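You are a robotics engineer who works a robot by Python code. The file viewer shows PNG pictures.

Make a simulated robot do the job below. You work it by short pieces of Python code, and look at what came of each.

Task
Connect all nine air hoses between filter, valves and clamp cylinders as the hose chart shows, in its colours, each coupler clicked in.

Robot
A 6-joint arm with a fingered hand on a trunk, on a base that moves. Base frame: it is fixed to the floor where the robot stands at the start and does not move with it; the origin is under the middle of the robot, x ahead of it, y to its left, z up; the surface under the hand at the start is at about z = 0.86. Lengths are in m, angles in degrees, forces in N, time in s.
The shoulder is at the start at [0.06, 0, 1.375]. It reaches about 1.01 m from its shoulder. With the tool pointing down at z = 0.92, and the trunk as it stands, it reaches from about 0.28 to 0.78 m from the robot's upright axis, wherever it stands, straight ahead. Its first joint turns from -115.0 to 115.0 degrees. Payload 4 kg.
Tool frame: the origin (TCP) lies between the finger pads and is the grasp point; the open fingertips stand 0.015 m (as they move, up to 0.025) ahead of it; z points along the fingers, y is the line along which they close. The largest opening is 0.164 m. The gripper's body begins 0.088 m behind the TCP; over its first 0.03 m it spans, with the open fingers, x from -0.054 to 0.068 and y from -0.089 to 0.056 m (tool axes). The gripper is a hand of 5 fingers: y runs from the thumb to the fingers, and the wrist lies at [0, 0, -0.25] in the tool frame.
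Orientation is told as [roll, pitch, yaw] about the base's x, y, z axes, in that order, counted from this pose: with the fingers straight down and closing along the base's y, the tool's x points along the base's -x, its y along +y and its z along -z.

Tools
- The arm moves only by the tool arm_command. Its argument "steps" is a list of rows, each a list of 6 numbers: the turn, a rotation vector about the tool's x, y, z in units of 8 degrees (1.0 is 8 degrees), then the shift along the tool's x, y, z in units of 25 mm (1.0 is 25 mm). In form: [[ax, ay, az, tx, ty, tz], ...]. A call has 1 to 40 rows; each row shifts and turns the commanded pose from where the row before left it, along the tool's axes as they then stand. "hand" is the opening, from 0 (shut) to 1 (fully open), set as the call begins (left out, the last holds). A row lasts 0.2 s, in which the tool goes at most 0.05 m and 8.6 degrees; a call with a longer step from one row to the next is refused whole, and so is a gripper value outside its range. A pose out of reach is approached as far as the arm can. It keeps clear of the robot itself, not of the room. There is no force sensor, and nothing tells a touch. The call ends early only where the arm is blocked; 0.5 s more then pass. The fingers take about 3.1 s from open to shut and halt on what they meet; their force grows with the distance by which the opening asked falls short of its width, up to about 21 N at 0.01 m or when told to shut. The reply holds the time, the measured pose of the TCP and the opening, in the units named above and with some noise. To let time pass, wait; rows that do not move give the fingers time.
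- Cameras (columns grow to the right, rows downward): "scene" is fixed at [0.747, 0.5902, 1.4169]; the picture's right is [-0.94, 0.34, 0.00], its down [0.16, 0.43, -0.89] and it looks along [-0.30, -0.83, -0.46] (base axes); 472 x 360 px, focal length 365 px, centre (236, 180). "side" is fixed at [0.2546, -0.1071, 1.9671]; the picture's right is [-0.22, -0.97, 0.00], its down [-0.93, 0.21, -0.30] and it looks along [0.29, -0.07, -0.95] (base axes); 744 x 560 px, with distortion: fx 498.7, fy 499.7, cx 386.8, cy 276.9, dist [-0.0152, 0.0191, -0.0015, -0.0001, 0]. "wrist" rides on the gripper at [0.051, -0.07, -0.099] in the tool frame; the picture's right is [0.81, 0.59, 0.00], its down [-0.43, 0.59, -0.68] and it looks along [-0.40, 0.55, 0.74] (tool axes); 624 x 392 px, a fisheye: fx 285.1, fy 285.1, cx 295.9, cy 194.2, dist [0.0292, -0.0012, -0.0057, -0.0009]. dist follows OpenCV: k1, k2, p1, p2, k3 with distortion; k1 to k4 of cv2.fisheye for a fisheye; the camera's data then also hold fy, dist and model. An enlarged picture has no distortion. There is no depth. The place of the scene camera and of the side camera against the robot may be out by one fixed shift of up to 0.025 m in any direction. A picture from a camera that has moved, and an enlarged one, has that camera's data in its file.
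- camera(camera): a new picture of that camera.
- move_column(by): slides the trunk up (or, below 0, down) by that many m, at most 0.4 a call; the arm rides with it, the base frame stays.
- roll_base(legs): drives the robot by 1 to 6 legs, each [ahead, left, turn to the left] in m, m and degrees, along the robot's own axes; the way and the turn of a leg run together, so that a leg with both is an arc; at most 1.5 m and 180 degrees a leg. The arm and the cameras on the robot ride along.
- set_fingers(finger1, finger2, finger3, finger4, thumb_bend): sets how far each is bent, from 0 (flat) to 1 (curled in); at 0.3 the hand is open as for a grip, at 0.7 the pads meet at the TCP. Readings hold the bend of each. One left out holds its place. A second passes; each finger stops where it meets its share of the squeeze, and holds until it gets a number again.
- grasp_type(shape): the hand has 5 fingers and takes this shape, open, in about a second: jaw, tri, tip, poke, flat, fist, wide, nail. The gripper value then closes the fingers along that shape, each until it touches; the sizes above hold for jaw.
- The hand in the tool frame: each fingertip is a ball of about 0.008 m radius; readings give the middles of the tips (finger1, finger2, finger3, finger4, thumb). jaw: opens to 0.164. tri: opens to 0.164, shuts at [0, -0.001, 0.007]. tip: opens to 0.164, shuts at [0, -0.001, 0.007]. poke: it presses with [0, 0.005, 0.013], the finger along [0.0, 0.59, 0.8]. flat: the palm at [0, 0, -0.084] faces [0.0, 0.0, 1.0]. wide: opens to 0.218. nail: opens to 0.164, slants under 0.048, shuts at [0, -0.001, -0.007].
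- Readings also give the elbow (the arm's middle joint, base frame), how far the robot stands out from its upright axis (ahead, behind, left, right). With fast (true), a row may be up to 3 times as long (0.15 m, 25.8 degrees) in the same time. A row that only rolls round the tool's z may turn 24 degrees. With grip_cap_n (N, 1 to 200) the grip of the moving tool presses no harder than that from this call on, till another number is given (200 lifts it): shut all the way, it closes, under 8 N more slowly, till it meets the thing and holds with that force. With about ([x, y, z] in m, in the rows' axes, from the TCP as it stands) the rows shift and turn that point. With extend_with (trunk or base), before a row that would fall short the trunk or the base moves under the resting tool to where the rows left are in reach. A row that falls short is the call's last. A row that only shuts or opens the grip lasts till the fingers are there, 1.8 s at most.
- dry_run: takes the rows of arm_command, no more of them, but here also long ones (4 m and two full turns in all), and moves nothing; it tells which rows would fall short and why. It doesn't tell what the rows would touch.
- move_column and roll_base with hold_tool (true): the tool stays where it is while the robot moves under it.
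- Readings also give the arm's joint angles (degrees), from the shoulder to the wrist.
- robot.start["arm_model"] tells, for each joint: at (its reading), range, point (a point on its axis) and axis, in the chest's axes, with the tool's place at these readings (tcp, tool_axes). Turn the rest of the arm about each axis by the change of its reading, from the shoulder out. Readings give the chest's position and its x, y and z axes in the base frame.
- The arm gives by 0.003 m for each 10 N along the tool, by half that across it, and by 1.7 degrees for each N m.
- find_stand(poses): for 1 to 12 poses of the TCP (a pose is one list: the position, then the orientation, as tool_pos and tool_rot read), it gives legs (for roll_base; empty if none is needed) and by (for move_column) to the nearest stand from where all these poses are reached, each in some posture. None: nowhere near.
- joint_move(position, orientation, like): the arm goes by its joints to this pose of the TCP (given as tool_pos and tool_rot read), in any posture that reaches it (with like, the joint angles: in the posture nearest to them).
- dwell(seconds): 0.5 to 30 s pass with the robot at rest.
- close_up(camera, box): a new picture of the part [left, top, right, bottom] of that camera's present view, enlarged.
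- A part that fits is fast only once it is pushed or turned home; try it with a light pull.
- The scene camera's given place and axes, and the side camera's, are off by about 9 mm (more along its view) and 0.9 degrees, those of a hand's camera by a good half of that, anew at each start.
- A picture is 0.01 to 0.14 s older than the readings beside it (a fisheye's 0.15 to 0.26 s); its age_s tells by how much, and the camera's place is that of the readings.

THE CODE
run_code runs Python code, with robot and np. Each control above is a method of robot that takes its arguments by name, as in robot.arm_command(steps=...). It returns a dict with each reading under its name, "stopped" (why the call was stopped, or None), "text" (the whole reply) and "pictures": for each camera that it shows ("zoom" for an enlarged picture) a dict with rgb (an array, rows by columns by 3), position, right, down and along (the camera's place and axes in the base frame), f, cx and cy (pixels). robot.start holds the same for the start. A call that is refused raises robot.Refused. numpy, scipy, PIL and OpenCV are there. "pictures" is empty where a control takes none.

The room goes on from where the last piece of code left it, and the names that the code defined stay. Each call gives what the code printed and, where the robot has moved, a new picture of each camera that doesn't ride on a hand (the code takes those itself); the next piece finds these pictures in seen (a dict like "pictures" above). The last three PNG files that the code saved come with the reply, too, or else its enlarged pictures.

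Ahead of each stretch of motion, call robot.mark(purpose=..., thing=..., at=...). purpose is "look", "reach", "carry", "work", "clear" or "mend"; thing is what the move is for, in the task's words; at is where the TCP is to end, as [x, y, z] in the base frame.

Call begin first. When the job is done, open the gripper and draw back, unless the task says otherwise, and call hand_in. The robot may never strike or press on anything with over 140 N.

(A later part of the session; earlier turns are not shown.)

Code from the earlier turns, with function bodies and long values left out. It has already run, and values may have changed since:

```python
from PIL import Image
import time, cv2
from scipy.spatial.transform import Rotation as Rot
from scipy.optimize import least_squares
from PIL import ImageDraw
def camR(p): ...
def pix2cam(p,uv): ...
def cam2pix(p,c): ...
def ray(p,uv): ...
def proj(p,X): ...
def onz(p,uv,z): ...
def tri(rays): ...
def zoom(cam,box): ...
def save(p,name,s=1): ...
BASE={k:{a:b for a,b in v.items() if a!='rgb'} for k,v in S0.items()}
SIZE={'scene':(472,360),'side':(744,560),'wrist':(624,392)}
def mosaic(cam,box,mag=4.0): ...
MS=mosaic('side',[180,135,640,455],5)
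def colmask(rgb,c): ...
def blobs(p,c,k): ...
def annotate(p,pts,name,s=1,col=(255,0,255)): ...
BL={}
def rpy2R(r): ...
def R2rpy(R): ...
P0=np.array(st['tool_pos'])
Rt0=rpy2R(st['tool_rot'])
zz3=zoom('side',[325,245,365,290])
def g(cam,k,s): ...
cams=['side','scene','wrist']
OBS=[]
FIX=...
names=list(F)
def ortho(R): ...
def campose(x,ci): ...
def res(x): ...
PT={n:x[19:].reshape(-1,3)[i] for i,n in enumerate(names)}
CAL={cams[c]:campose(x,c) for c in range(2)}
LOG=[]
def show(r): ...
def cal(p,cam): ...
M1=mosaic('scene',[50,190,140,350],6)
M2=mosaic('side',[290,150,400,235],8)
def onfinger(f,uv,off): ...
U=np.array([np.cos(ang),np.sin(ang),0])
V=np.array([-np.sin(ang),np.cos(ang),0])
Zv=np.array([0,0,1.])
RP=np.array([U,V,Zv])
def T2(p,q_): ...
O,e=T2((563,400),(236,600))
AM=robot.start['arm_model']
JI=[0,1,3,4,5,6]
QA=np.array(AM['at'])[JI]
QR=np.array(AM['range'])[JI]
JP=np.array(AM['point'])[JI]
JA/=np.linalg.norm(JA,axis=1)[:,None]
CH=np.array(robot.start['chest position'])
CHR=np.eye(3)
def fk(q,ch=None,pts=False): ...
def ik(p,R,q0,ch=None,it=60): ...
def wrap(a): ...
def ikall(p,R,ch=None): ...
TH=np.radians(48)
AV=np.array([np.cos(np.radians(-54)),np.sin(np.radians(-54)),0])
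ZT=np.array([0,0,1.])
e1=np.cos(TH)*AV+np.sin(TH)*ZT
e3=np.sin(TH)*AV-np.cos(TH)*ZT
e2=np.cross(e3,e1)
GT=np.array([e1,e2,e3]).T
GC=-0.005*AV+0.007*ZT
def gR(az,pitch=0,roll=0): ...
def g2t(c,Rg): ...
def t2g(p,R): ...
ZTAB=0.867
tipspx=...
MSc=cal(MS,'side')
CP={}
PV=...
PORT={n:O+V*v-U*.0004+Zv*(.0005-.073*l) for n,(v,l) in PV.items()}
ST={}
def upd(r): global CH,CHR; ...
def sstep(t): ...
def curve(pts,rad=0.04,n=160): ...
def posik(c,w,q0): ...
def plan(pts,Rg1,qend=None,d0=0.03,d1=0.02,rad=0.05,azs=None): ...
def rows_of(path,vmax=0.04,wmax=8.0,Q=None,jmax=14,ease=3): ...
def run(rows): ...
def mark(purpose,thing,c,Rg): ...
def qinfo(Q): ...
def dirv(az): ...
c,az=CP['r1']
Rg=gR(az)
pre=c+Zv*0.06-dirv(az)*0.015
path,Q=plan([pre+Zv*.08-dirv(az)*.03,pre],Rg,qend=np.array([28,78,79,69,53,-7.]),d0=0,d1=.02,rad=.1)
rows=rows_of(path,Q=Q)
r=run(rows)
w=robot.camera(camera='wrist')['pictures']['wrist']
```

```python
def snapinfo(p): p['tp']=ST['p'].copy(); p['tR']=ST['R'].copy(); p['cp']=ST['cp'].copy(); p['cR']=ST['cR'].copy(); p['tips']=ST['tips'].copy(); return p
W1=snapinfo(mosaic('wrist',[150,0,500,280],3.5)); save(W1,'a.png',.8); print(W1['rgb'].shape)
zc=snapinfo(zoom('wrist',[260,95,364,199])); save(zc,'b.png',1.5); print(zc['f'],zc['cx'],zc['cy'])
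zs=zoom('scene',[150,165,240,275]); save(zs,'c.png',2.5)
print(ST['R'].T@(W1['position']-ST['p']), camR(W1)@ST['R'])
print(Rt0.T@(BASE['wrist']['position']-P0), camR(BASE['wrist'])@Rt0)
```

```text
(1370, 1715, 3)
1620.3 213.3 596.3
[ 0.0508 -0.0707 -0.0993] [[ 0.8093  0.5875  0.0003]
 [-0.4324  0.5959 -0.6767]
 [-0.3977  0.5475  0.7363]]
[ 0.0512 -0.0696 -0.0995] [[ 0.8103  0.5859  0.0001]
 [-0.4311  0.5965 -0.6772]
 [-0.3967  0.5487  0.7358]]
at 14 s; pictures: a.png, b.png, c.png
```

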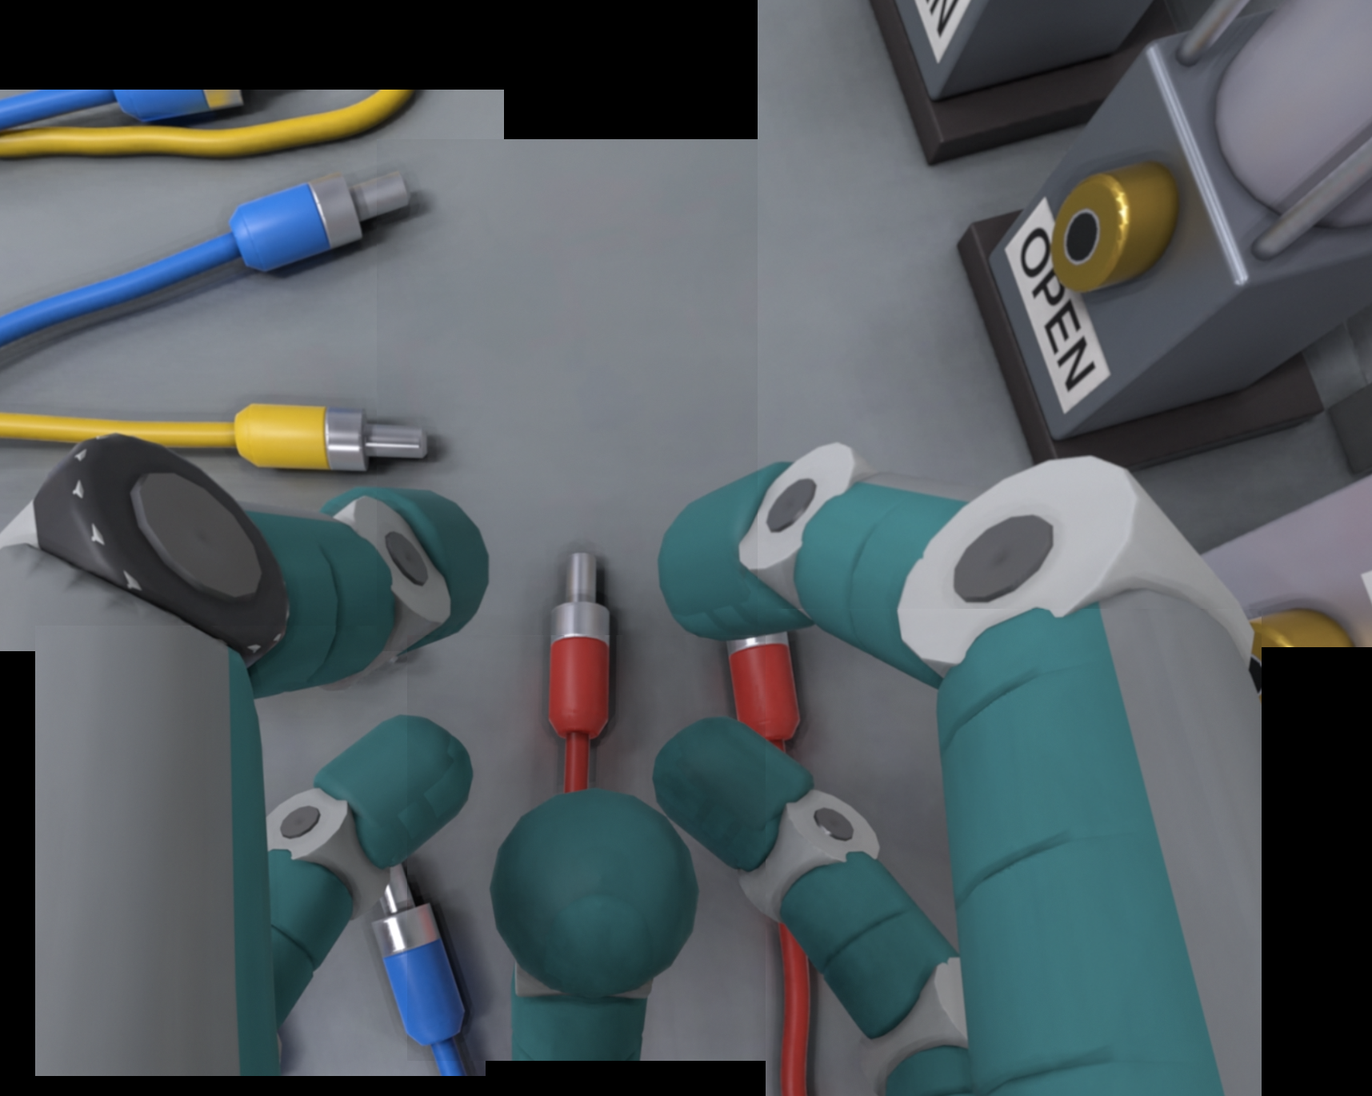

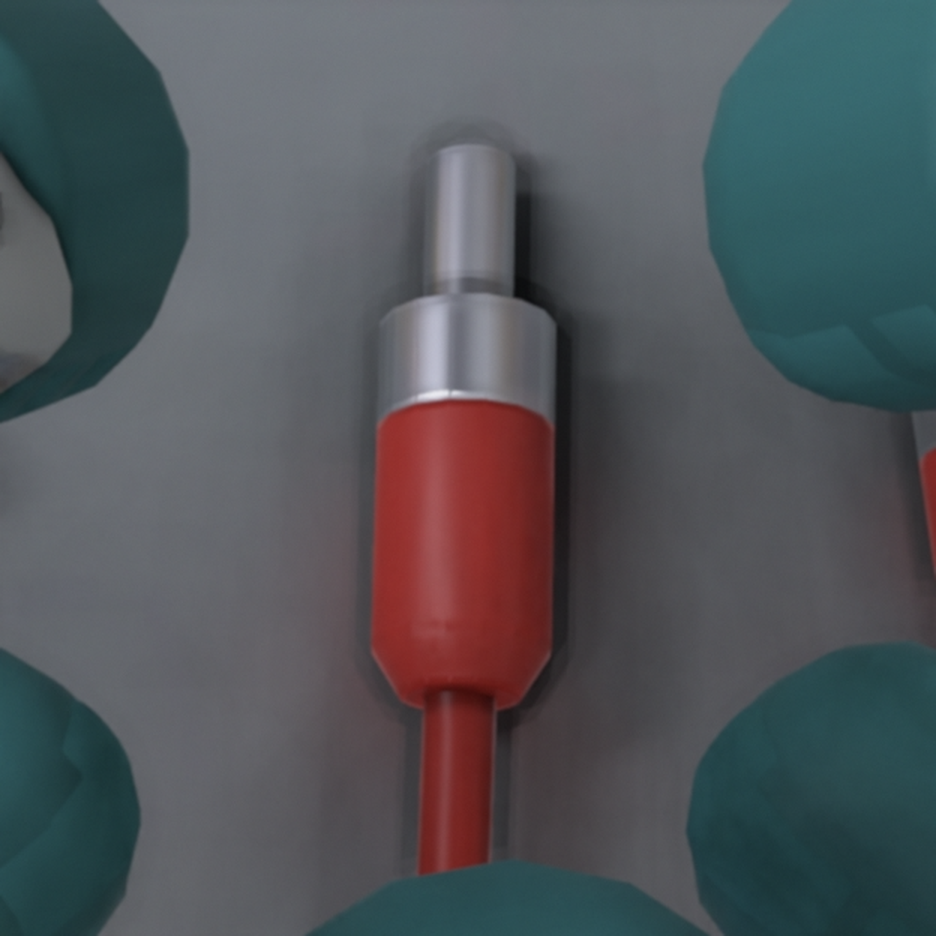

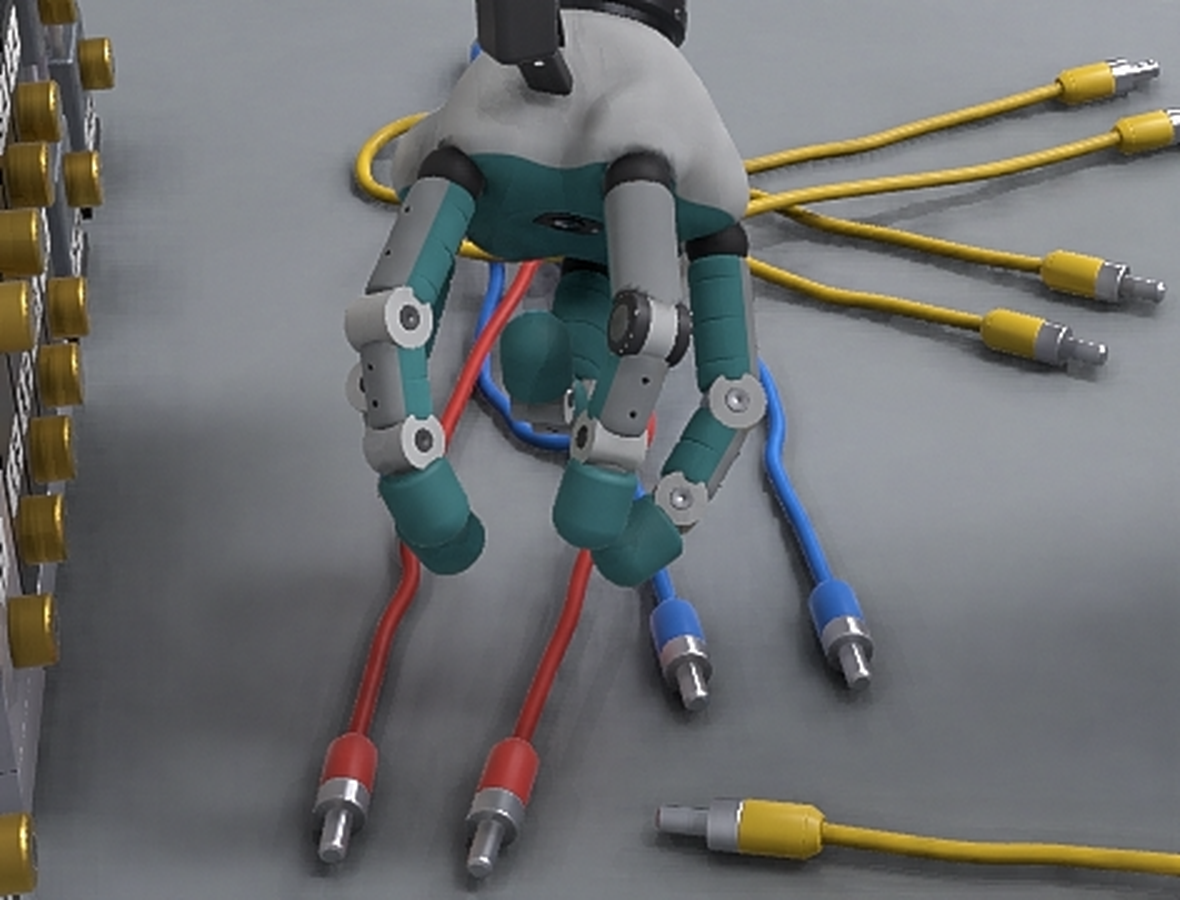

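```python
WP0=np.array([0.0510,-0.0702,-0.0993]); WR0=ortho(np.array([[0.809,0.5878,0],[-0.432,0.5955,-0.677],[-0.3975,0.548,0.736]]))
VIEWS={'w0':(np.array([0.2552,-0.4028,1.2332]),ortho(camR(BASE['wrist'])).T@WR0),'w1':((ST['p']+ST['cp'])/2,ortho(camR(W1)).T@WR0)}
OB=[] # (camera, view, point name or ('tool',xyz), direction, sigma)
for ci,n,d,s in OBS: OB.append((cams[ci],'w0',n,d,s))
for ci,P,d,s in FIX: OB.append((cams[ci],'w0',('tool',Rt0.T@(P-P0)),d,s*1.5))
for n,uv in (('XS',(563,400)),('XO',(602,620)),('P',(623,407)),('1B',(633,310)),('1A',(600,108)),('WS',(527,655)),('WO',(573,893)),('F',(481,1022))): OB.append(('scene',None,'h'+n,pix2cam(M1,(np.array(uv)+.5)/1.3-.5)[0],.0005))
for n,uv in (('XS',(236,600)),('XO',(283,746)),('P',(718,722)),('1B',(947,710)),('1A',(945,562))): OB.append(('side',None,'h'+n,pix2cam(M2,(np.array(uv)+.5)/1.3-.5)[0],.0003))
OB=[o for o in OB if o[2] not in('hWS','hWO','hF')]
for n,uv in (('r1',(579,690)),('y22',(281,437)),('b2',(281,227)),('b4',(425,996))): OB.append(('wrist','w1',n,pix2cam(W1,np.array(uv)/.8)[0],.004))
OB.append(('wrist','w1','hXO',pix2cam(W1,np.array((1082,236))/.8)[0],.0015))
tp=np.array([[0.0330,-0.0108,0.0068],[0.0142,0.0193,0.0068],[0.0131,-0.0178,-0.0471],[-0.0233,-0.0078,0.0070],[0.0,-0.035,0.0069]])
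for i,uv in ((0,(728,566)),(1,(711,774)),(2,(594,893)),(3,(415,772)),(4,(420,562))): OB.append(('wrist','w1',('tool',tp[i]),pix2cam(W1,np.array(uv)/.8)[0],.012))
OB.append(('wrist','w1','r0',pix2cam(W1,np.array((763,692))/.8)[0],.004))
def bundle(verbose=True):
    global CAL,WP,WR,ZTAB,PT
    nm=sorted({o[2] for o in OB if isinstance(o[2],str)}); vs=list(VIEWS); n0=19+6*len(vs)
    ix={n:i for i,n in enumerate(nm)}
    Xi=np.array([PT[n] if n in PT else PORT[n[1:]] for n in nm])
    B={c:(np.array(BASE[c]['position']),ortho(camR(BASE[c]))) for c in('side','scene')}
    def unpack(x):
        rm=Rot.from_rotvec(np.array([x[3:6],x[9:12],x[15:18]]+[x[19+6*i+3:19+6*i+6] for i in range(len(vs))])).as_matrix()
        C={c:(B[c][0]+x[6*i:6*i+3],B[c][1]@rm[i].T) for i,c in enumerate(('side','scene'))}
        wp=WP0+x[12:15]; wr=WR0@rm[2].T
        T={v:(VIEWS[v][0]+x[19+6*i:19+6*i+3],rm[3+i]@VIEWS[v][1]) for i,v in enumerate(vs)}
        return C,wp,wr,T,x[n0:].reshape(-1,3)
    def res(x):
        C,wp,wr,T,X=unpack(x); r=[]
        for c,v,n,d,s in OB:
            P=X[ix[n]] if isinstance(n,str) else T[v][0]+T[v][1]@n[1]
            u=wr@(T[v][1].T@(P-T[v][0])-wp) if c=='wrist' else C[c][1]@(P-C[c][0])
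            r.append((u/np.sqrt(u@u)-d)/s)
        r+=[x[0:3]/.015,x[3:6]/.012,x[6:9]/.015,x[9:12]/.012,x[12:15]/.004,x[15:18]/.007,[(x[18]-.86)/.008]]
        for i in range(len(vs)): r+=[x[19+6*i:19+6*i+3]/.0007,x[19+6*i+3:19+6*i+6]/.0015]
        r.append([(X[ix[n],2]-x[18]-.0073)/.001 for n in names[:18]]+[(X[ix['cornerNL'],2]-x[18])/.002])
        return np.concatenate(r)
    x0=np.r_[np.zeros(18),ZTAB,np.zeros(6*len(vs)),Xi.ravel()]
    sol=least_squares(res,x0,loss='soft_l1',x_scale=.001); C,WP,WR,T,X=unpack(sol.x); CAL=C; ZTAB=sol.x[18]; PT=dict(PT); PT.update(zip(nm,X))
    sd=np.sqrt(np.diag(np.linalg.inv(sol.jac.T@sol.jac)))
    print(sol.x[:18].reshape(3,6),'\nsd',sd[:18].reshape(3,6),'ZTAB',ZTAB,sd[18],'rms',np.sqrt(np.mean(sol.fun**2)))
    rr=np.linalg.norm(sol.fun[:3*len(OB)].reshape(-1,3),axis=1)
    print('worst',[(OB[i][0],OB[i][1],OB[i][2] if isinstance(OB[i][2],str) else 'tip',round(rr[i],1)) for i in np.argsort(-rr)[:8]])
    return sol,T
sol,T=bundle(); print(T['w1'][0]-ST['cp'], PT['r1'],PT['r0'],PT['hXO'],PT['hXS'],PT['hP'],PT['h1B'])
```

```text
[[ 0.0061  0.0043  0.007   0.0035 -0.0049 -0.0036]
 [ 0.0181  0.0032  0.0138 -0.0023  0.0062 -0.0204]
 [-0.0088  0.0019  0.0028 -0.0028 -0.0005  0.0017]] 
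sd [[0.0043 0.0043 0.003  0.0039 0.0038 0.0033]
 [0.0042 0.0031 0.0022 0.002  0.0029 0.0035]
 [0.0008 0.0009 0.0011 0.0025 0.0026 0.0034]] ZTAB 0.8637473119821205 0.0014141786762846761 rms 0.4904145545097057
worst [('scene', 'w0', 'b4', np.float64(2.7)), ('wrist', 'w0', 'b7', np.float64(2.6)), ('wrist', 'w0', 'b8', np.float64(2.6)), ('scene', 'w0', 'b6', np.float64(2.5)), ('scene', 'w0', 'r1', np.float64(2.1)), ('side', 'w0', 'b2', np.float64(2.1)), ('scene', 'w0', 'r0', np.float64(1.7)), ('wrist', 'w1', 'tip', np.float64(1.6))]
[-0.0003 -0.0007 -0.0004] [ 0.6288 -0.0827  0.8727] [ 0.6701 -0.1036  0.872 ] [ 0.7609 -0.0486  0.9101] [ 0.7614 -0.0489  0.9833] [ 0.7443 -0.1444  0.9098] [ 0.7353 -0.1949  0.9099]
at 14 s; pictures: none, as the robot has not moved
```

```python
from scipy.ndimage import map_coordinates, gaussian_filter
def wcal(p,tp=None,tR=None):
    """wrist picture with calibrated pose, from a tool pose (default: mean of commanded and read)"""
    q=dict(p); tR=ortho(camR(p)).T@WR0 if tR is None else tR; tp=p['tp'] if tp is None else tp
    q['position']=tp+tR@WP; q['right'],q['down'],q['along']=WR@tR.T; return q
DIM=dict(rn=.0036,ln=.0140,rb=.0072,lc=.0085,ls=.0275,lt=.0315,rt=.0045,rh=.003)
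def frame(ax):
    ax=ax/np.linalg.norm(ax); l=np.cross(Zv,ax); l/=np.linalg.norm(l); return ax,l,np.cross(ax,l)
def axis_of(az,pt): return gR(az,pt)[:,0]
def cmodel(o,c,ax,D,sel=None):
    """contour samples of a coupler whose collar front is at c: (points, tangents, outward hints, kinds)"""
    ax,l,u=frame(ax); P=[];T=[];K=[]
    def sil(s0,r0,s1,r1,n,k):
        for t in (np.arange(n)+.5)/n:
            s=s0+(s1-s0)*t; r=r0+(r1-r0)*t; x=c+ax*s; v=o-x; va=v@ax; w=v-va*ax; d=np.linalg.norm(w); w=w/d; b=np.cross(ax,w)
            cs=np.clip((r+va*(r1-r0)/(s1-s0))/d,-.95,.95); sn=np.sqrt(1-cs*cs)
            for sg in(1,-1):
                e=w*cs+b*sn*sg; P.append(x+e*r); T.append(ax*(s1-s0)+e*(r1-r0)); K.append(k)
    def arc(s,r,side,n,k,span=65):
        x=c+ax*s; v=o-x; w=v-(v@ax)*ax; w/=np.linalg.norm(w); b=np.cross(ax,w)
        if side=='front': w=w*(1 if v@ax<0 else -1)
        if side=='rear': w=w*(1 if v@ax>0 else -1)
        for a in np.radians(np.linspace(-span,span,n)):
            P.append(x+r*(w*np.cos(a)+b*np.sin(a))); T.append(-w*np.sin(a)+b*np.cos(a)); K.append(k+('' if k!='cf' or abs(np.sin(a))*r>D['rn']*1.2 or v@ax<0 else 'x'))
    sil(-D['lc']-.001,D['rb'],-D['ls']+.001,D['rb'],10,'sl'); sil(-D['ls'],D['rb'],-D['lt'],D['rt'],2,'ch'); sil(-.001,D['rb'],-D['lc']+.001,D['rb'],4,'co')
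    sil(.003,D['rn'],D['ln']-.0015,D['rn'],7,'no'); arc(-D['lc'],D['rb'],'near',11,'sc'); arc(-.0002,D['rb']-.0002,'front',9,'cf'); arc(D['ln']-.0002,D['rn']-.0004,'front',7,'nt',50)
    return np.array(P),np.array(T),K
def chroma(rgb,col):
    f=rgb.astype(np.float32)+6; s=f.sum(2); R,G,B=f[...,0]/s,f[...,1]/s,f[...,2]/s
    return {'r':R-G,'b':(B-G)*1.6,'y':(np.minimum(R,G)-B)*1.2}[col]
def prep(p,col):
    if p.get('_col')!=col:
        p['_ch']=gaussian_filter(chroma(p['rgb'],col),.8); p['_g']=gaussian_filter(np.log(p['rgb'].astype(np.float32).mean(2)+15),.9)
        p['_teal']=cv2.morphologyEx(colmask(p['rgb'],'t').astype(np.uint8),cv2.MORPH_OPEN,np.ones((3,3),np.uint8)).astype(np.float32); p['_col']=col
def fit_coupler(pics,col,c,az,pt=0.,free=(0,1,3),sig=None,D=None,rng=(.004,.002,.001,.0007),kinds=('sl','ch','co','no','sc','cf','nt'),dims=()):
    D=dict(D or DIM); x=np.r_[c,az,pt]; xp=x.copy(); sig=np.array([.02,.02,.02,20,20] if sig is None else sig); free=list(free); sc=np.array([1e-3]*3+[1,1])
    for p in pics: prep(p,col)
    for it,rg in enumerate(rng):
        obs=[]
        for p in pics:
            o=np.array(p['position']); P,T,K=cmodel(o,x[:3],axis_of(x[3],x[4]),D); uv=proj(p,P); t=proj(p,P+T/np.linalg.norm(T,axis=1)[:,None]*1e-4)-uv; t/=np.linalg.norm(t,axis=1)[:,None]; n=np.c_[t[:,1],-t[:,0]]
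            mid=proj(p,x[:3]-axis_of(x[3],x[4])*.018)[0]; ppm=p['f']/((x[:3]-o)@np.array(p['along'])); m=max(2.5,rg*ppm); ss=np.arange(-m-1,m+1.01,.5); H,W=p['rgb'].shape[:2]; ob=[]
            for i,k in enumerate(K):
                if k not in kinds or (it==0 and len(rng)>3 and k not in('sl','ch','sc')): continue
                ni=n[i]*np.sign(n[i]@(uv[i]-mid)) if k in('sl','ch','sc') else n[i]
                line=uv[i]+ss[:,None]*ni
                if line.min()<2 or line[:,0].max()>W-3 or line[:,1].max()>H-3: continue
                if map_coordinates(p['_teal'],uv[i][::-1,None],order=1)[0]>.3: continue
                im=p['_ch'] if k in('sl','ch','sc') else p['_g']
                v=np.mean([map_coordinates(im,(line+t[i]*a).T[::-1],order=1) for a in(-1.5,0,1.5)],0); g_=np.gradient(v)*2
                g_=-g_ if k in('sl','ch','sc') else np.abs(g_); gw=g_*np.exp(-.5*(ss/(m*1.0))**2); j=int(np.argmax(gw[2:-2]))+2
                if g_[j]<(.03 if k in('sl','ch','sc') else .015) or g_[j]<g_[j-1] or g_[j]<g_[j+1]: continue
                dn=g_[j-1]-2*g_[j]+g_[j+1]; s_=ss[j]+(.25*(g_[j-1]-g_[j+1])/dn if dn<0 else 0); e=uv[i]+ni*s_
                if map_coordinates(p['_teal'],(e+np.array([-3,0,3])[:,None]*ni).T[::-1],order=1).max()>.3: continue
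                ob.append((i,e,ni,(max(.5,.0001*ppm))*(1 if k in('sl','sc') else 1.6)))
            obs.append(ob)
        dm=list(dims) if it>=1 else []
        def res(y):
            z=x.copy(); z[free]=y[:len(free)]*sc[free]; DD=dict(D); DD.update({k:v*1e-3 for k,v in zip(dm,y[len(free):])}); r=[((z-xp)/sig)[free]]
            for p,ob in zip(pics,obs):
                if not ob: continue
                uv=proj(p,cmodel(np.array(p['position']),z[:3],axis_of(z[3],z[4]),DD)[0]); r.append([((uv[i]-e)@n_)/s for i,e,n_,s in ob])
            return np.concatenate(r)
        so=least_squares(res,np.r_[(x/sc)[free],[D[k]*1e3 for k in dm]],loss='cauchy' if it>0 else 'soft_l1',f_scale=2 if it<2 else 1.3,diff_step=None)
        x[free]=so.x[:len(free)]*sc[free]; D.update({k:v*1e-3 for k,v in zip(dm,so.x[len(free):])})
    sd=np.sqrt(np.diag(np.linalg.pinv(so.jac.T@so.jac)))
    return dict(c=x[:3],az=x[3],pt=x[4],D=D,sd=sd,n=[len(o) for o in obs],inl=float(np.mean(np.abs(so.fun)<2)),obs=obs)
def overlay(p,fits=(),ports=(),s=1.,crop=None,pts=()):
    im=Image.fromarray(p['rgb']); im=im.resize((int(im.width*s),int(im.height*s)),Image.LANCZOS); d=ImageDraw.Draw(im); o=np.array(p['position'])
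    def dot(uv,col,r=1):
        for u,v in (np.atleast_2d(uv)+.5)*s-.5: d.ellipse([u-r,v-r,u+r,v+r],fill=col)
    for f in fits: dot(proj(p,cmodel(o,f['c'],axis_of(f['az'],f['pt']),f.get('D',DIM))[0]),(0,255,0))
    for X in ports: dot(proj(p,[X+RH*(V*np.cos(a)+Zv*np.sin(a)) for a in np.linspace(0,6.283,17)]),(255,0,255))
    for X in pts: dot(proj(p,X),(255,255,0),2)
    return im
RH=.0043
def hcat(ims,name):
    H=max(i.height for i in ims); out=Image.new('RGB',(sum(i.width for i in ims),H)); x=0
    for i in ims: out.paste(i,(x,0)); x+=i.width
    out.save(name)
zs_=cal(zoom('side',[325,262,352,287]),'side'); zc_=wcal(zc,T['w1'][0],T['w1'][1]); zsc=cal(zoom('scene',[165,245,205,278]),'scene')
c0=np.r_[PT['r1'][:2],ZTAB+.0072]+dirv(64.3)*.0195
t=time.time(); f=fit_coupler([zc_],'r',c0,64.3,dims=('rn','ln','rb','lc','ls','lt')); print({k:v for k,v in f.items() if k!='obs'},time.time()-t)
f2=fit_coupler([cal(zz3,'side')],'r',c0,64.3,dims=('rn','ln','rb','lc','ls','lt')); print({k:v for k,v in f2.items() if k!='obs'})
f3=fit_coupler([zsc],'r',c0,64.3); print({k:v for k,v in f3.items() if k!='obs'})
hcat([overlay(zc_,[f]),overlay(cal(zz3,'side'),[f2]),overlay(zsc,[f3])],'a.png')
```

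```text
{'c': array([ 0.639 , -0.0645,  0.8709]), 'az': np.float64(61.90395643360829), 'pt': np.float64(0.0), 'D': {'rn': np.float64(0.003225118432575582), 'ln': np.float64(0.014076643029929605), 'rb': np.float64(0.007378955366720613), 'lc': np.float64(0.0089916938596195), 'ls': np.float64(0.02714339176454313), 'lt': np.float64(0.0319261764730159), 'rt': 0.0045, 'rh': 0.003}, 'sd': array([0.0506, 0.0667, 0.1291, 0.0626, 0.1267, 0.0266, 0.0878, 0.3849, 0.3623]), 'n': [63], 'inl': 0.9545454545454546} 0.9323060512542725
{'c': array([ 0.6385, -0.0636,  0.8709]), 'az': np.float64(63.65644592437026), 'pt': np.float64(0.0), 'D': {'rn': np.float64(0.0037286528236414457), 'ln': np.float64(0.014275846340096049), 'rb': np.float64(0.007226470746901134), 'lc': np.float64(0.009071744329704211), 'ls': np.float64(0.027910639039039332), 'lt': np.float64(0.03214315904611958), 'rt': 0.0045, 'rh': 0.003}, 'sd': array([0.0461, 0.0755, 0.1054, 0.0456, 0.1073, 0.0249, 0.0974, 0.3908, 0.4957]), 'n': [67], 'inl': 0.9857142857142858}
{'c': array([ 0.6391, -0.0629,  0.8709]), 'az': np.float64(63.618798541231804), 'pt': np.float64(0.0), 'D': {'rn': 0.0036, 'ln': 0.014, 'rb': 0.0072, 'lc': 0.0085, 'ls': 0.0275, 'lt': 0.0315, 'rt': 0.0045, 'rh': 0.003}, 'sd': array([0.0548, 0.09  , 0.1738]), 'n': [38], 'inl': 0.926829268292683}
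at 14 s; pictures: a.png
```

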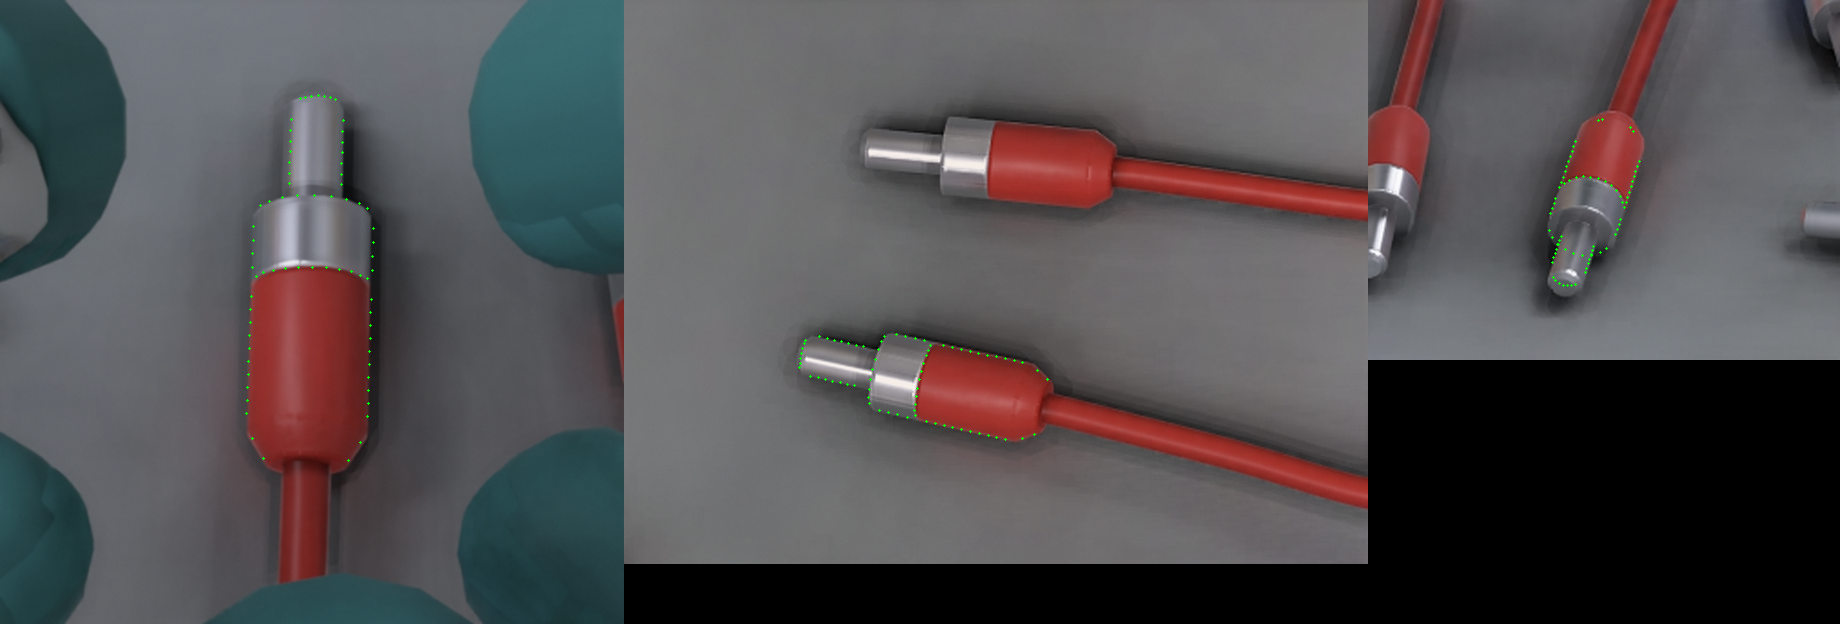

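```python
DIM.update(rn=.0037,ln=.0141,rb=.0073,lc=.009,ls=.0275,lt=.032)
BACK=.021
az=63.0; cg=np.array([0.6388,-0.0644,ZTAB+.0095])-dirv(az)*BACK; Rg=gR(az)
off=T['w1'][0]-ST['cp']; print(off)
path,Q=plan([cg-off+Zv*.025,cg-off],Rg,d0=0,d1=.02,rad=.03); qinfo(Q)
mark('reach','red hose, coupler for FILTER OUT',cg,Rg)
r=run(rows_of(path,vmax=.018,Q=Q)); show(r)
def wz(box=(256,90,360,194)): return snapinfo(zoom('wrist',box))
def around(cam,X,w,h=None):
    b=dict(BASE[cam]); b=cal(b,cam); u,v=proj(b,X)[0]; W,H=SIZE[cam]; h=h or w*H/W
    u=np.clip(u,w/2,W-w/2); v=np.clip(v,h/2,H-h/2); return cal(zoom(cam,[u-w/2,v-h/2,u+w/2,v+h/2]),cam)
z_=wz(); zw=wcal(z_,ST['cp']+off); zsc=around('scene',cg,50)
f=fit_coupler([zw],'r',cg+dirv(az)*BACK-Zv*.002,az,free=(0,1,2,3)); print({k:v for k,v in f.items() if k not in('obs','D')}, Rg.T@(f['c']-cg))
hcat([overlay(zw,[f]),overlay(zsc,s=1.7)],'a.png')
```

```text
[-0.0003 -0.0007 -0.0004]
q min [27. 69. 79. 67. 52. -7.] max [30. 78. 87. 71. 54. -6.] end [27. 78. 79. 71. 52. -7.] ok True
t 15.6 pinch [ 0.6307 -0.0832  0.8733] err(mm,g-frame) [-0.2 -1.4 -0.4] rot [-0.11 -0.01  0.26] q [27.3 78.1 79.2 70.5 52.1 -7. ]
{'clock': 15.6, 'tool_pos': [0.6299, -0.0849, 0.8817], 'tool_rot': [-41.9, 26.0, 179.2], 'gripper_width': 0.0262, 'bend': [0.57, 0.62, 1.0, 0.62, 0.57], 'stopped': None}
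tips [[0.0324, -0.011, 0.0067], [0.0144, 0.019, 0.0057], [0.0132, -0.0173, -0.047], [-0.0244, -0.0082, 0.0071], [0.0003, -0.0353, 0.0069]]
{'c': array([ 0.6386, -0.0633,  0.87  ]), 'az': np.float64(62.541478330958896), 'pt': np.float64(0.0), 'sd': array([0.0788, 0.1149, 0.4054, 0.1321]), 'n': [64], 'inl': 0.9264705882352942} [ 0.0219  0.0006 -0.0033]
at 16 s; pictures: scene, side, a.png
```

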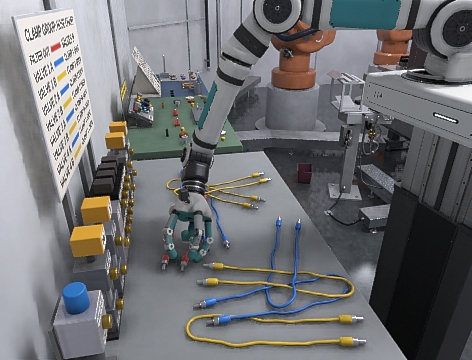

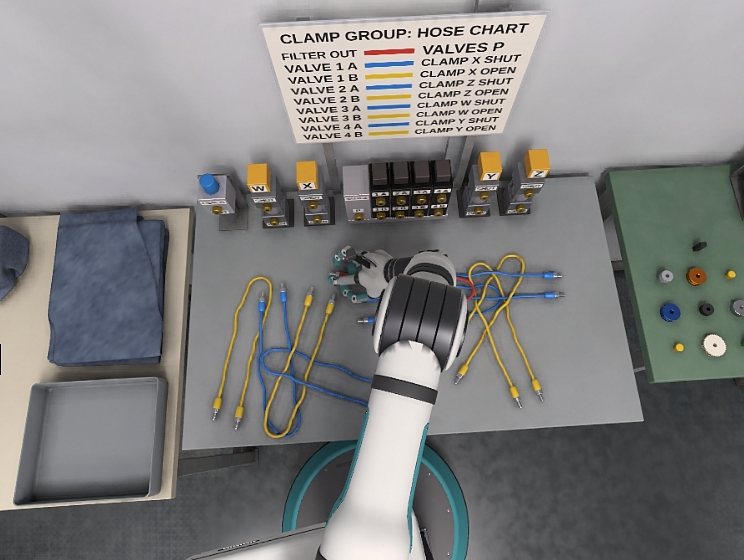

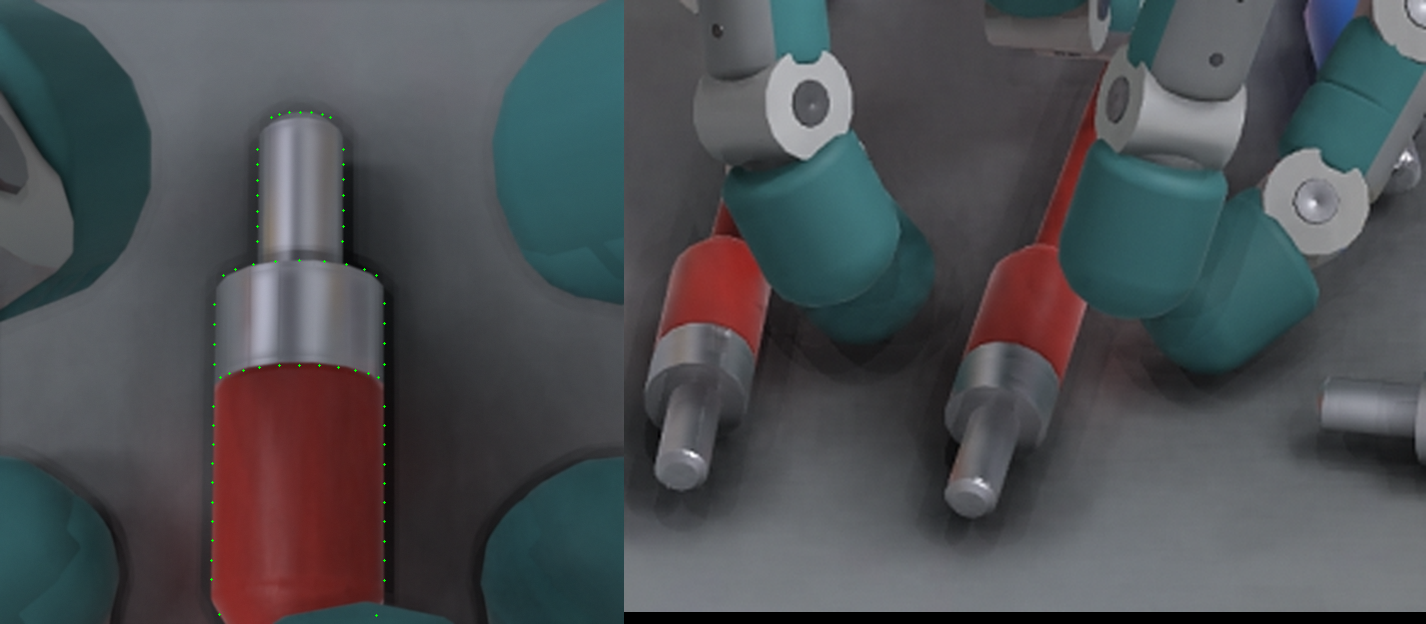

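```python
def shift(d,vmax=.02,ease=2):
    p,R=ST['cp'],ST['cR']; return run(rows_of([(p,R),(p+np.array(d),R)],vmax=vmax,ease=ease))
r=shift([0,0,-.0015]); show(r)
r=upd(robot.set_fingers(finger2=0.7,finger4=0.7)); show(r)
z_=wz((256,100,360,204)); zw=wcal(z_,ST['cp']+off); zsc=around('scene',cg,50)
cc,Rg=t2g(ST['cp']+off,ST['cR'])
f=fit_coupler([zw],'r',cg+dirv(az)*BACK-Zv*.002,az,free=(0,1,2,3)); print({k:v for k,v in f.items() if k not in('obs','D')}, Rg.T@(f['c']-cc))
print('tips in grasp frame',(ST['tips']-GC)@GT)
hcat([overlay(zw,[f]),overlay(zsc,s=1.7)],'a.png')
```

```text
t 16.2 pinch [ 0.6303 -0.0823  0.8727] err(mm,g-frame) [ 0.4 -0.7  0.5] rot [-0.11 -0.01  0.26] q [27.3 78.3 79.1 70.7 52.  -7.1]
{'clock': 16.2, 'tool_pos': [0.6295, -0.084, 0.8811], 'tool_rot': [-41.9, 26.0, 179.2], 'gripper_width': 0.0262, 'bend': [0.57, 0.62, 1.0, 0.62, 0.57], 'stopped': None}
tips [[0.0324, -0.011, 0.0067], [0.0144, 0.019, 0.0057], [0.0132, -0.0173, -0.047], [-0.0244, -0.0082, 0.0071], [0.0003, -0.0353, 0.0069]]
{'clock': 17.5, 'tool_pos': [0.6294, -0.0842, 0.8812], 'tool_rot': [-41.9, 26.0, 179.2], 'gripper_width': 0.0261, 'bend': [0.57, 0.65, 1.0, 0.66, 0.57], 'stopped': None}
tips [[0.0324, -0.011, 0.0067], [0.0084, 0.0116, 0.01], [0.0132, -0.0173, -0.047], [-0.0118, -0.0048, 0.0105], [0.0003, -0.0353, 0.0069]]
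{'c': array([ 0.64  , -0.0615,  0.8688]), 'az': np.float64(63.08529102496407), 'pt': np.float64(0.0), 'sd': array([0.0856, 0.1271, 0.4674, 0.1724]), 'n': [54], 'inl': 0.9655172413793104} [ 0.0241  0.0003 -0.003 ]
tips in grasp frame [[ 0.0218 -0.0197  0.0247]
 [ 0.0026 -0.0136 -0.0016]
 [-0.0222 -0.0005  0.056 ]
 [ 0.0039  0.0124 -0.0009]
 [ 0.0225  0.0205  0.0251]]
at 18 s; pictures: scene, side, a.png
```

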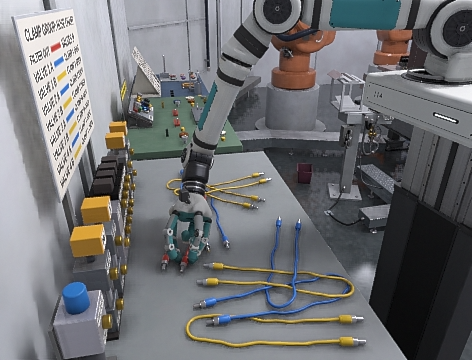

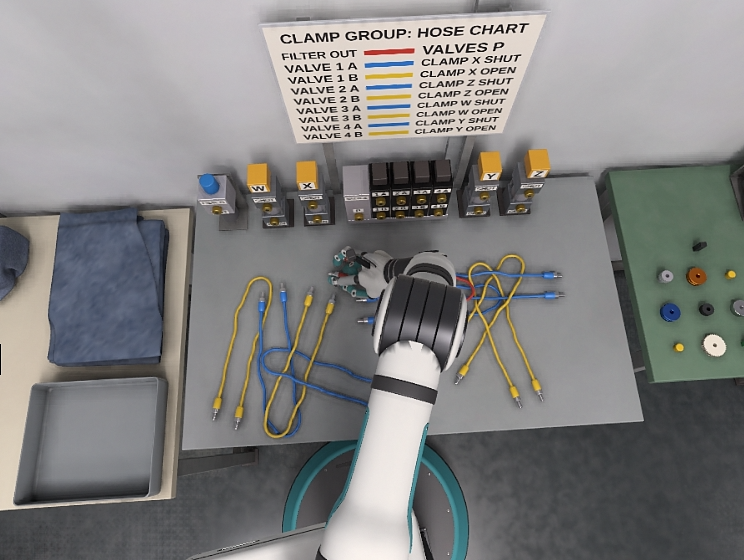

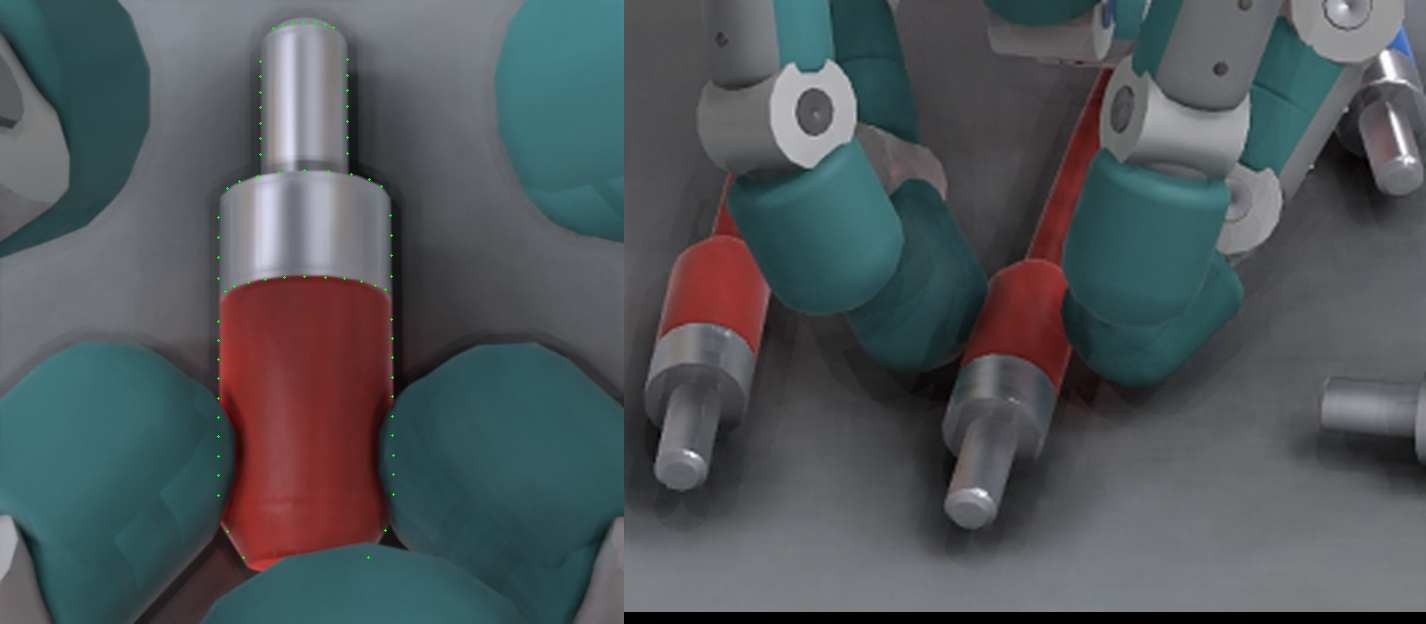

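```python
PORT={n:PT['hXS']+V*v+Zv*(-.0733*l) for n,(v,l) in PV.items()}
for n in ('XO','P','1B','1A'): print(n,RP@(PT['h'+n]-PORT[n]))
for n in PV: print(n,np.round(RP@(PT[n]-PORT[n])*1000,1),end='; ')
mark('carry','red hose, coupler for FILTER OUT',PORT['F']-U*.024,gR(-9.6))
r=shift(Zv*.085+dirv(100)*.01,vmax=.025,ease=3); show(r)
def inhand(col,guess=None,extra=(),box=(256,96,360,200)):
    z_=wz(box); zw=wcal(z_,ST['cp']+off,ST['cR']); cc,Rg=t2g(ST['cp']+off,ST['cR'])
    # fit in a frame where the grasp frame is the world
    def tog(p):
        q=dict(p); q['position']=Rg.T@(np.array(p['position'])-cc); q['right'],q['down'],q['along']=camR(p)@Rg; return q
    g_=guess or dict(c=np.array([.024,0,-.002]),az=0,pt=0); pg=[tog(zw)]+[tog(e) for e in extra]
    f=fit_coupler(pg,col,g_['c'],g_['az'],g_['pt'],free=(0,1,2,3,4),sig=[.01,.01,.005,10,15])
    print('in hand: collar front',np.round(f['c']*1000,1),'yaw %.1f pitch %.1f'%(f['az'],f['pt']),'sd',np.round(f['sd'],2),f['n'],round(f['inl'],2)); return f,pg
cc,Rg=t2g(ST['cp']+off,ST['cR'])
zsc=around('scene',cc+Rg[:,0]*.02,50); zsd=around('side',cc+Rg[:,0]*.02,50)
f,pg=inhand('r')
hcat([overlay(pg[0],[f]),overlay(zsc,s=1.5),overlay(zsd,s=.8)],'a.png')
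```

```text
XO [-0.0005  0.0002  0.0001]
P [-0.0009 -0.0008 -0.0002]
1B [-0.0013 -0.0018 -0.0001]
1A [-0.0008 -0.0025  0.0005]
F [8.1 3.1 2.5]; WS [7.3 1.5 1.8]; WO [7.  1.8 1.3]; XS [6.8 0.1 2. ]; XO [6.5 0.2 1. ]; P [ 5.9 -1.   1. ]; 1B [ 5.5 -1.3  1.2]; 2B [ 5.3 -2.7  0.5]; 3B [ 5.  -2.9  0.5]; 4B [ 4.9 -2.6  0.2]; 1A [ 5.8 -1.7  1.7]; 2A [ 4.8 -2.5  2.7]; 3A [ 6.  -3.2  0.1]; 4A [ 5.3 -4.5  1.1]; YS [ 4.5 -5.1  1.5]; YO [ 4.6 -4.6  0. ]; ZS [ 3.8 -5.7  1.5]; ZO [ 3.4 -6.1  0. ]; t 19.1 pinch [ 0.6288 -0.0721  0.9565] err(mm,g-frame) [ 0.8 -0.7 -0.6] rot [-0.02  0.03  0.26] q [26.4 65.4 90.3 70.1 52.2 -4.9]
{'clock': 19.1, 'tool_pos': [0.628, -0.0738, 0.9649], 'tool_rot': [-41.9, 25.9, 179.2], 'gripper_width': 0.0261, 'bend': [0.57, 0.65, 1.0, 0.66, 0.57], 'stopped': None}
tips [[0.0324, -0.011, 0.0067], [0.0084, 0.0116, 0.01], [0.0132, -0.0173, -0.047], [-0.0118, -0.0048, 0.0105], [0.0003, -0.0353, 0.0069]]
in hand: collar front [25.6  0.1 -4.6] yaw 0.9 pitch 4.0 sd [0.23 0.04 0.55 0.15 0.62] [51] 0.98
at 19 s; pictures: scene, side, a.png
```

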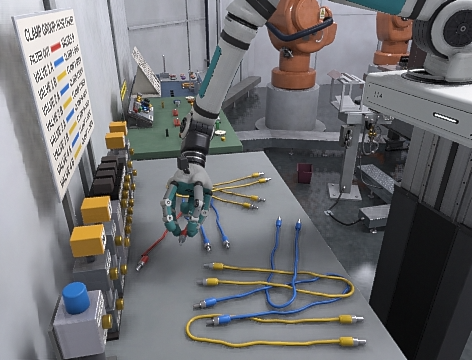

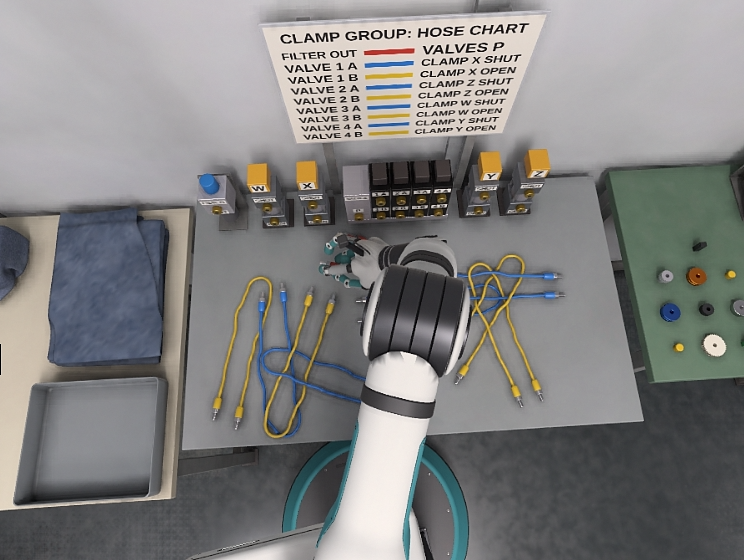

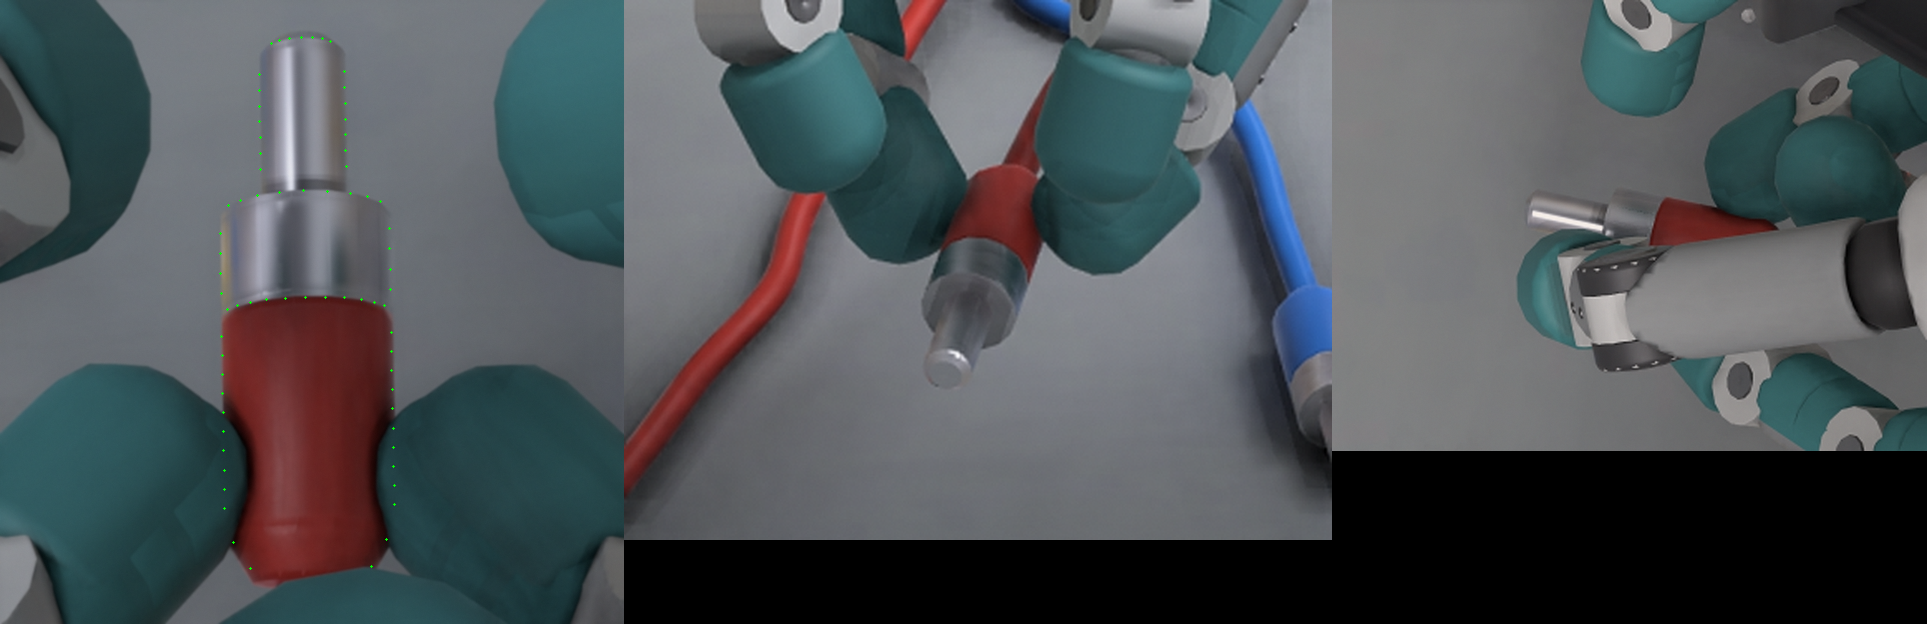

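```python
zprev=pg[0]
r=upd(robot.dwell(seconds=2)); show(r)
f,pg=inhand('r',f)
zsc=around('scene',cc+Rg[:,0]*.02,50)
f_,pg_=inhand('r',f,extra=[zsc,zsd])
hcat([overlay(zprev),overlay(pg[0],[f]),overlay(pg_[1],[f_],s=1.3)],'a.png')
```

```text
{'clock': 22.2, 'tool_pos': [0.6281, -0.0743, 0.9646], 'tool_rot': [-41.8, 26.1, 179.2], 'gripper_width': 0.0261, 'bend': [0.57, 0.65, 1.0, 0.66, 0.57], 'stopped': None}
tips [[0.0324, -0.011, 0.0067], [0.0084, 0.0116, 0.01], [0.0132, -0.0173, -0.047], [-0.0118, -0.0048, 0.0105], [0.0003, -0.0353, 0.0069]]
in hand: collar front [25.6  0.2 -4. ] yaw 0.9 pitch 5.7 sd [0.15 0.03 0.38 0.14 0.51] [49] 0.96
in hand: collar front [24.3  0.3 -0.9] yaw 1.2 pitch 3.5 sd [0.07 0.05 0.14 0.21 0.52] [47, 19, 27] 0.81
at 22 s; pictures: scene, side, a.png
```

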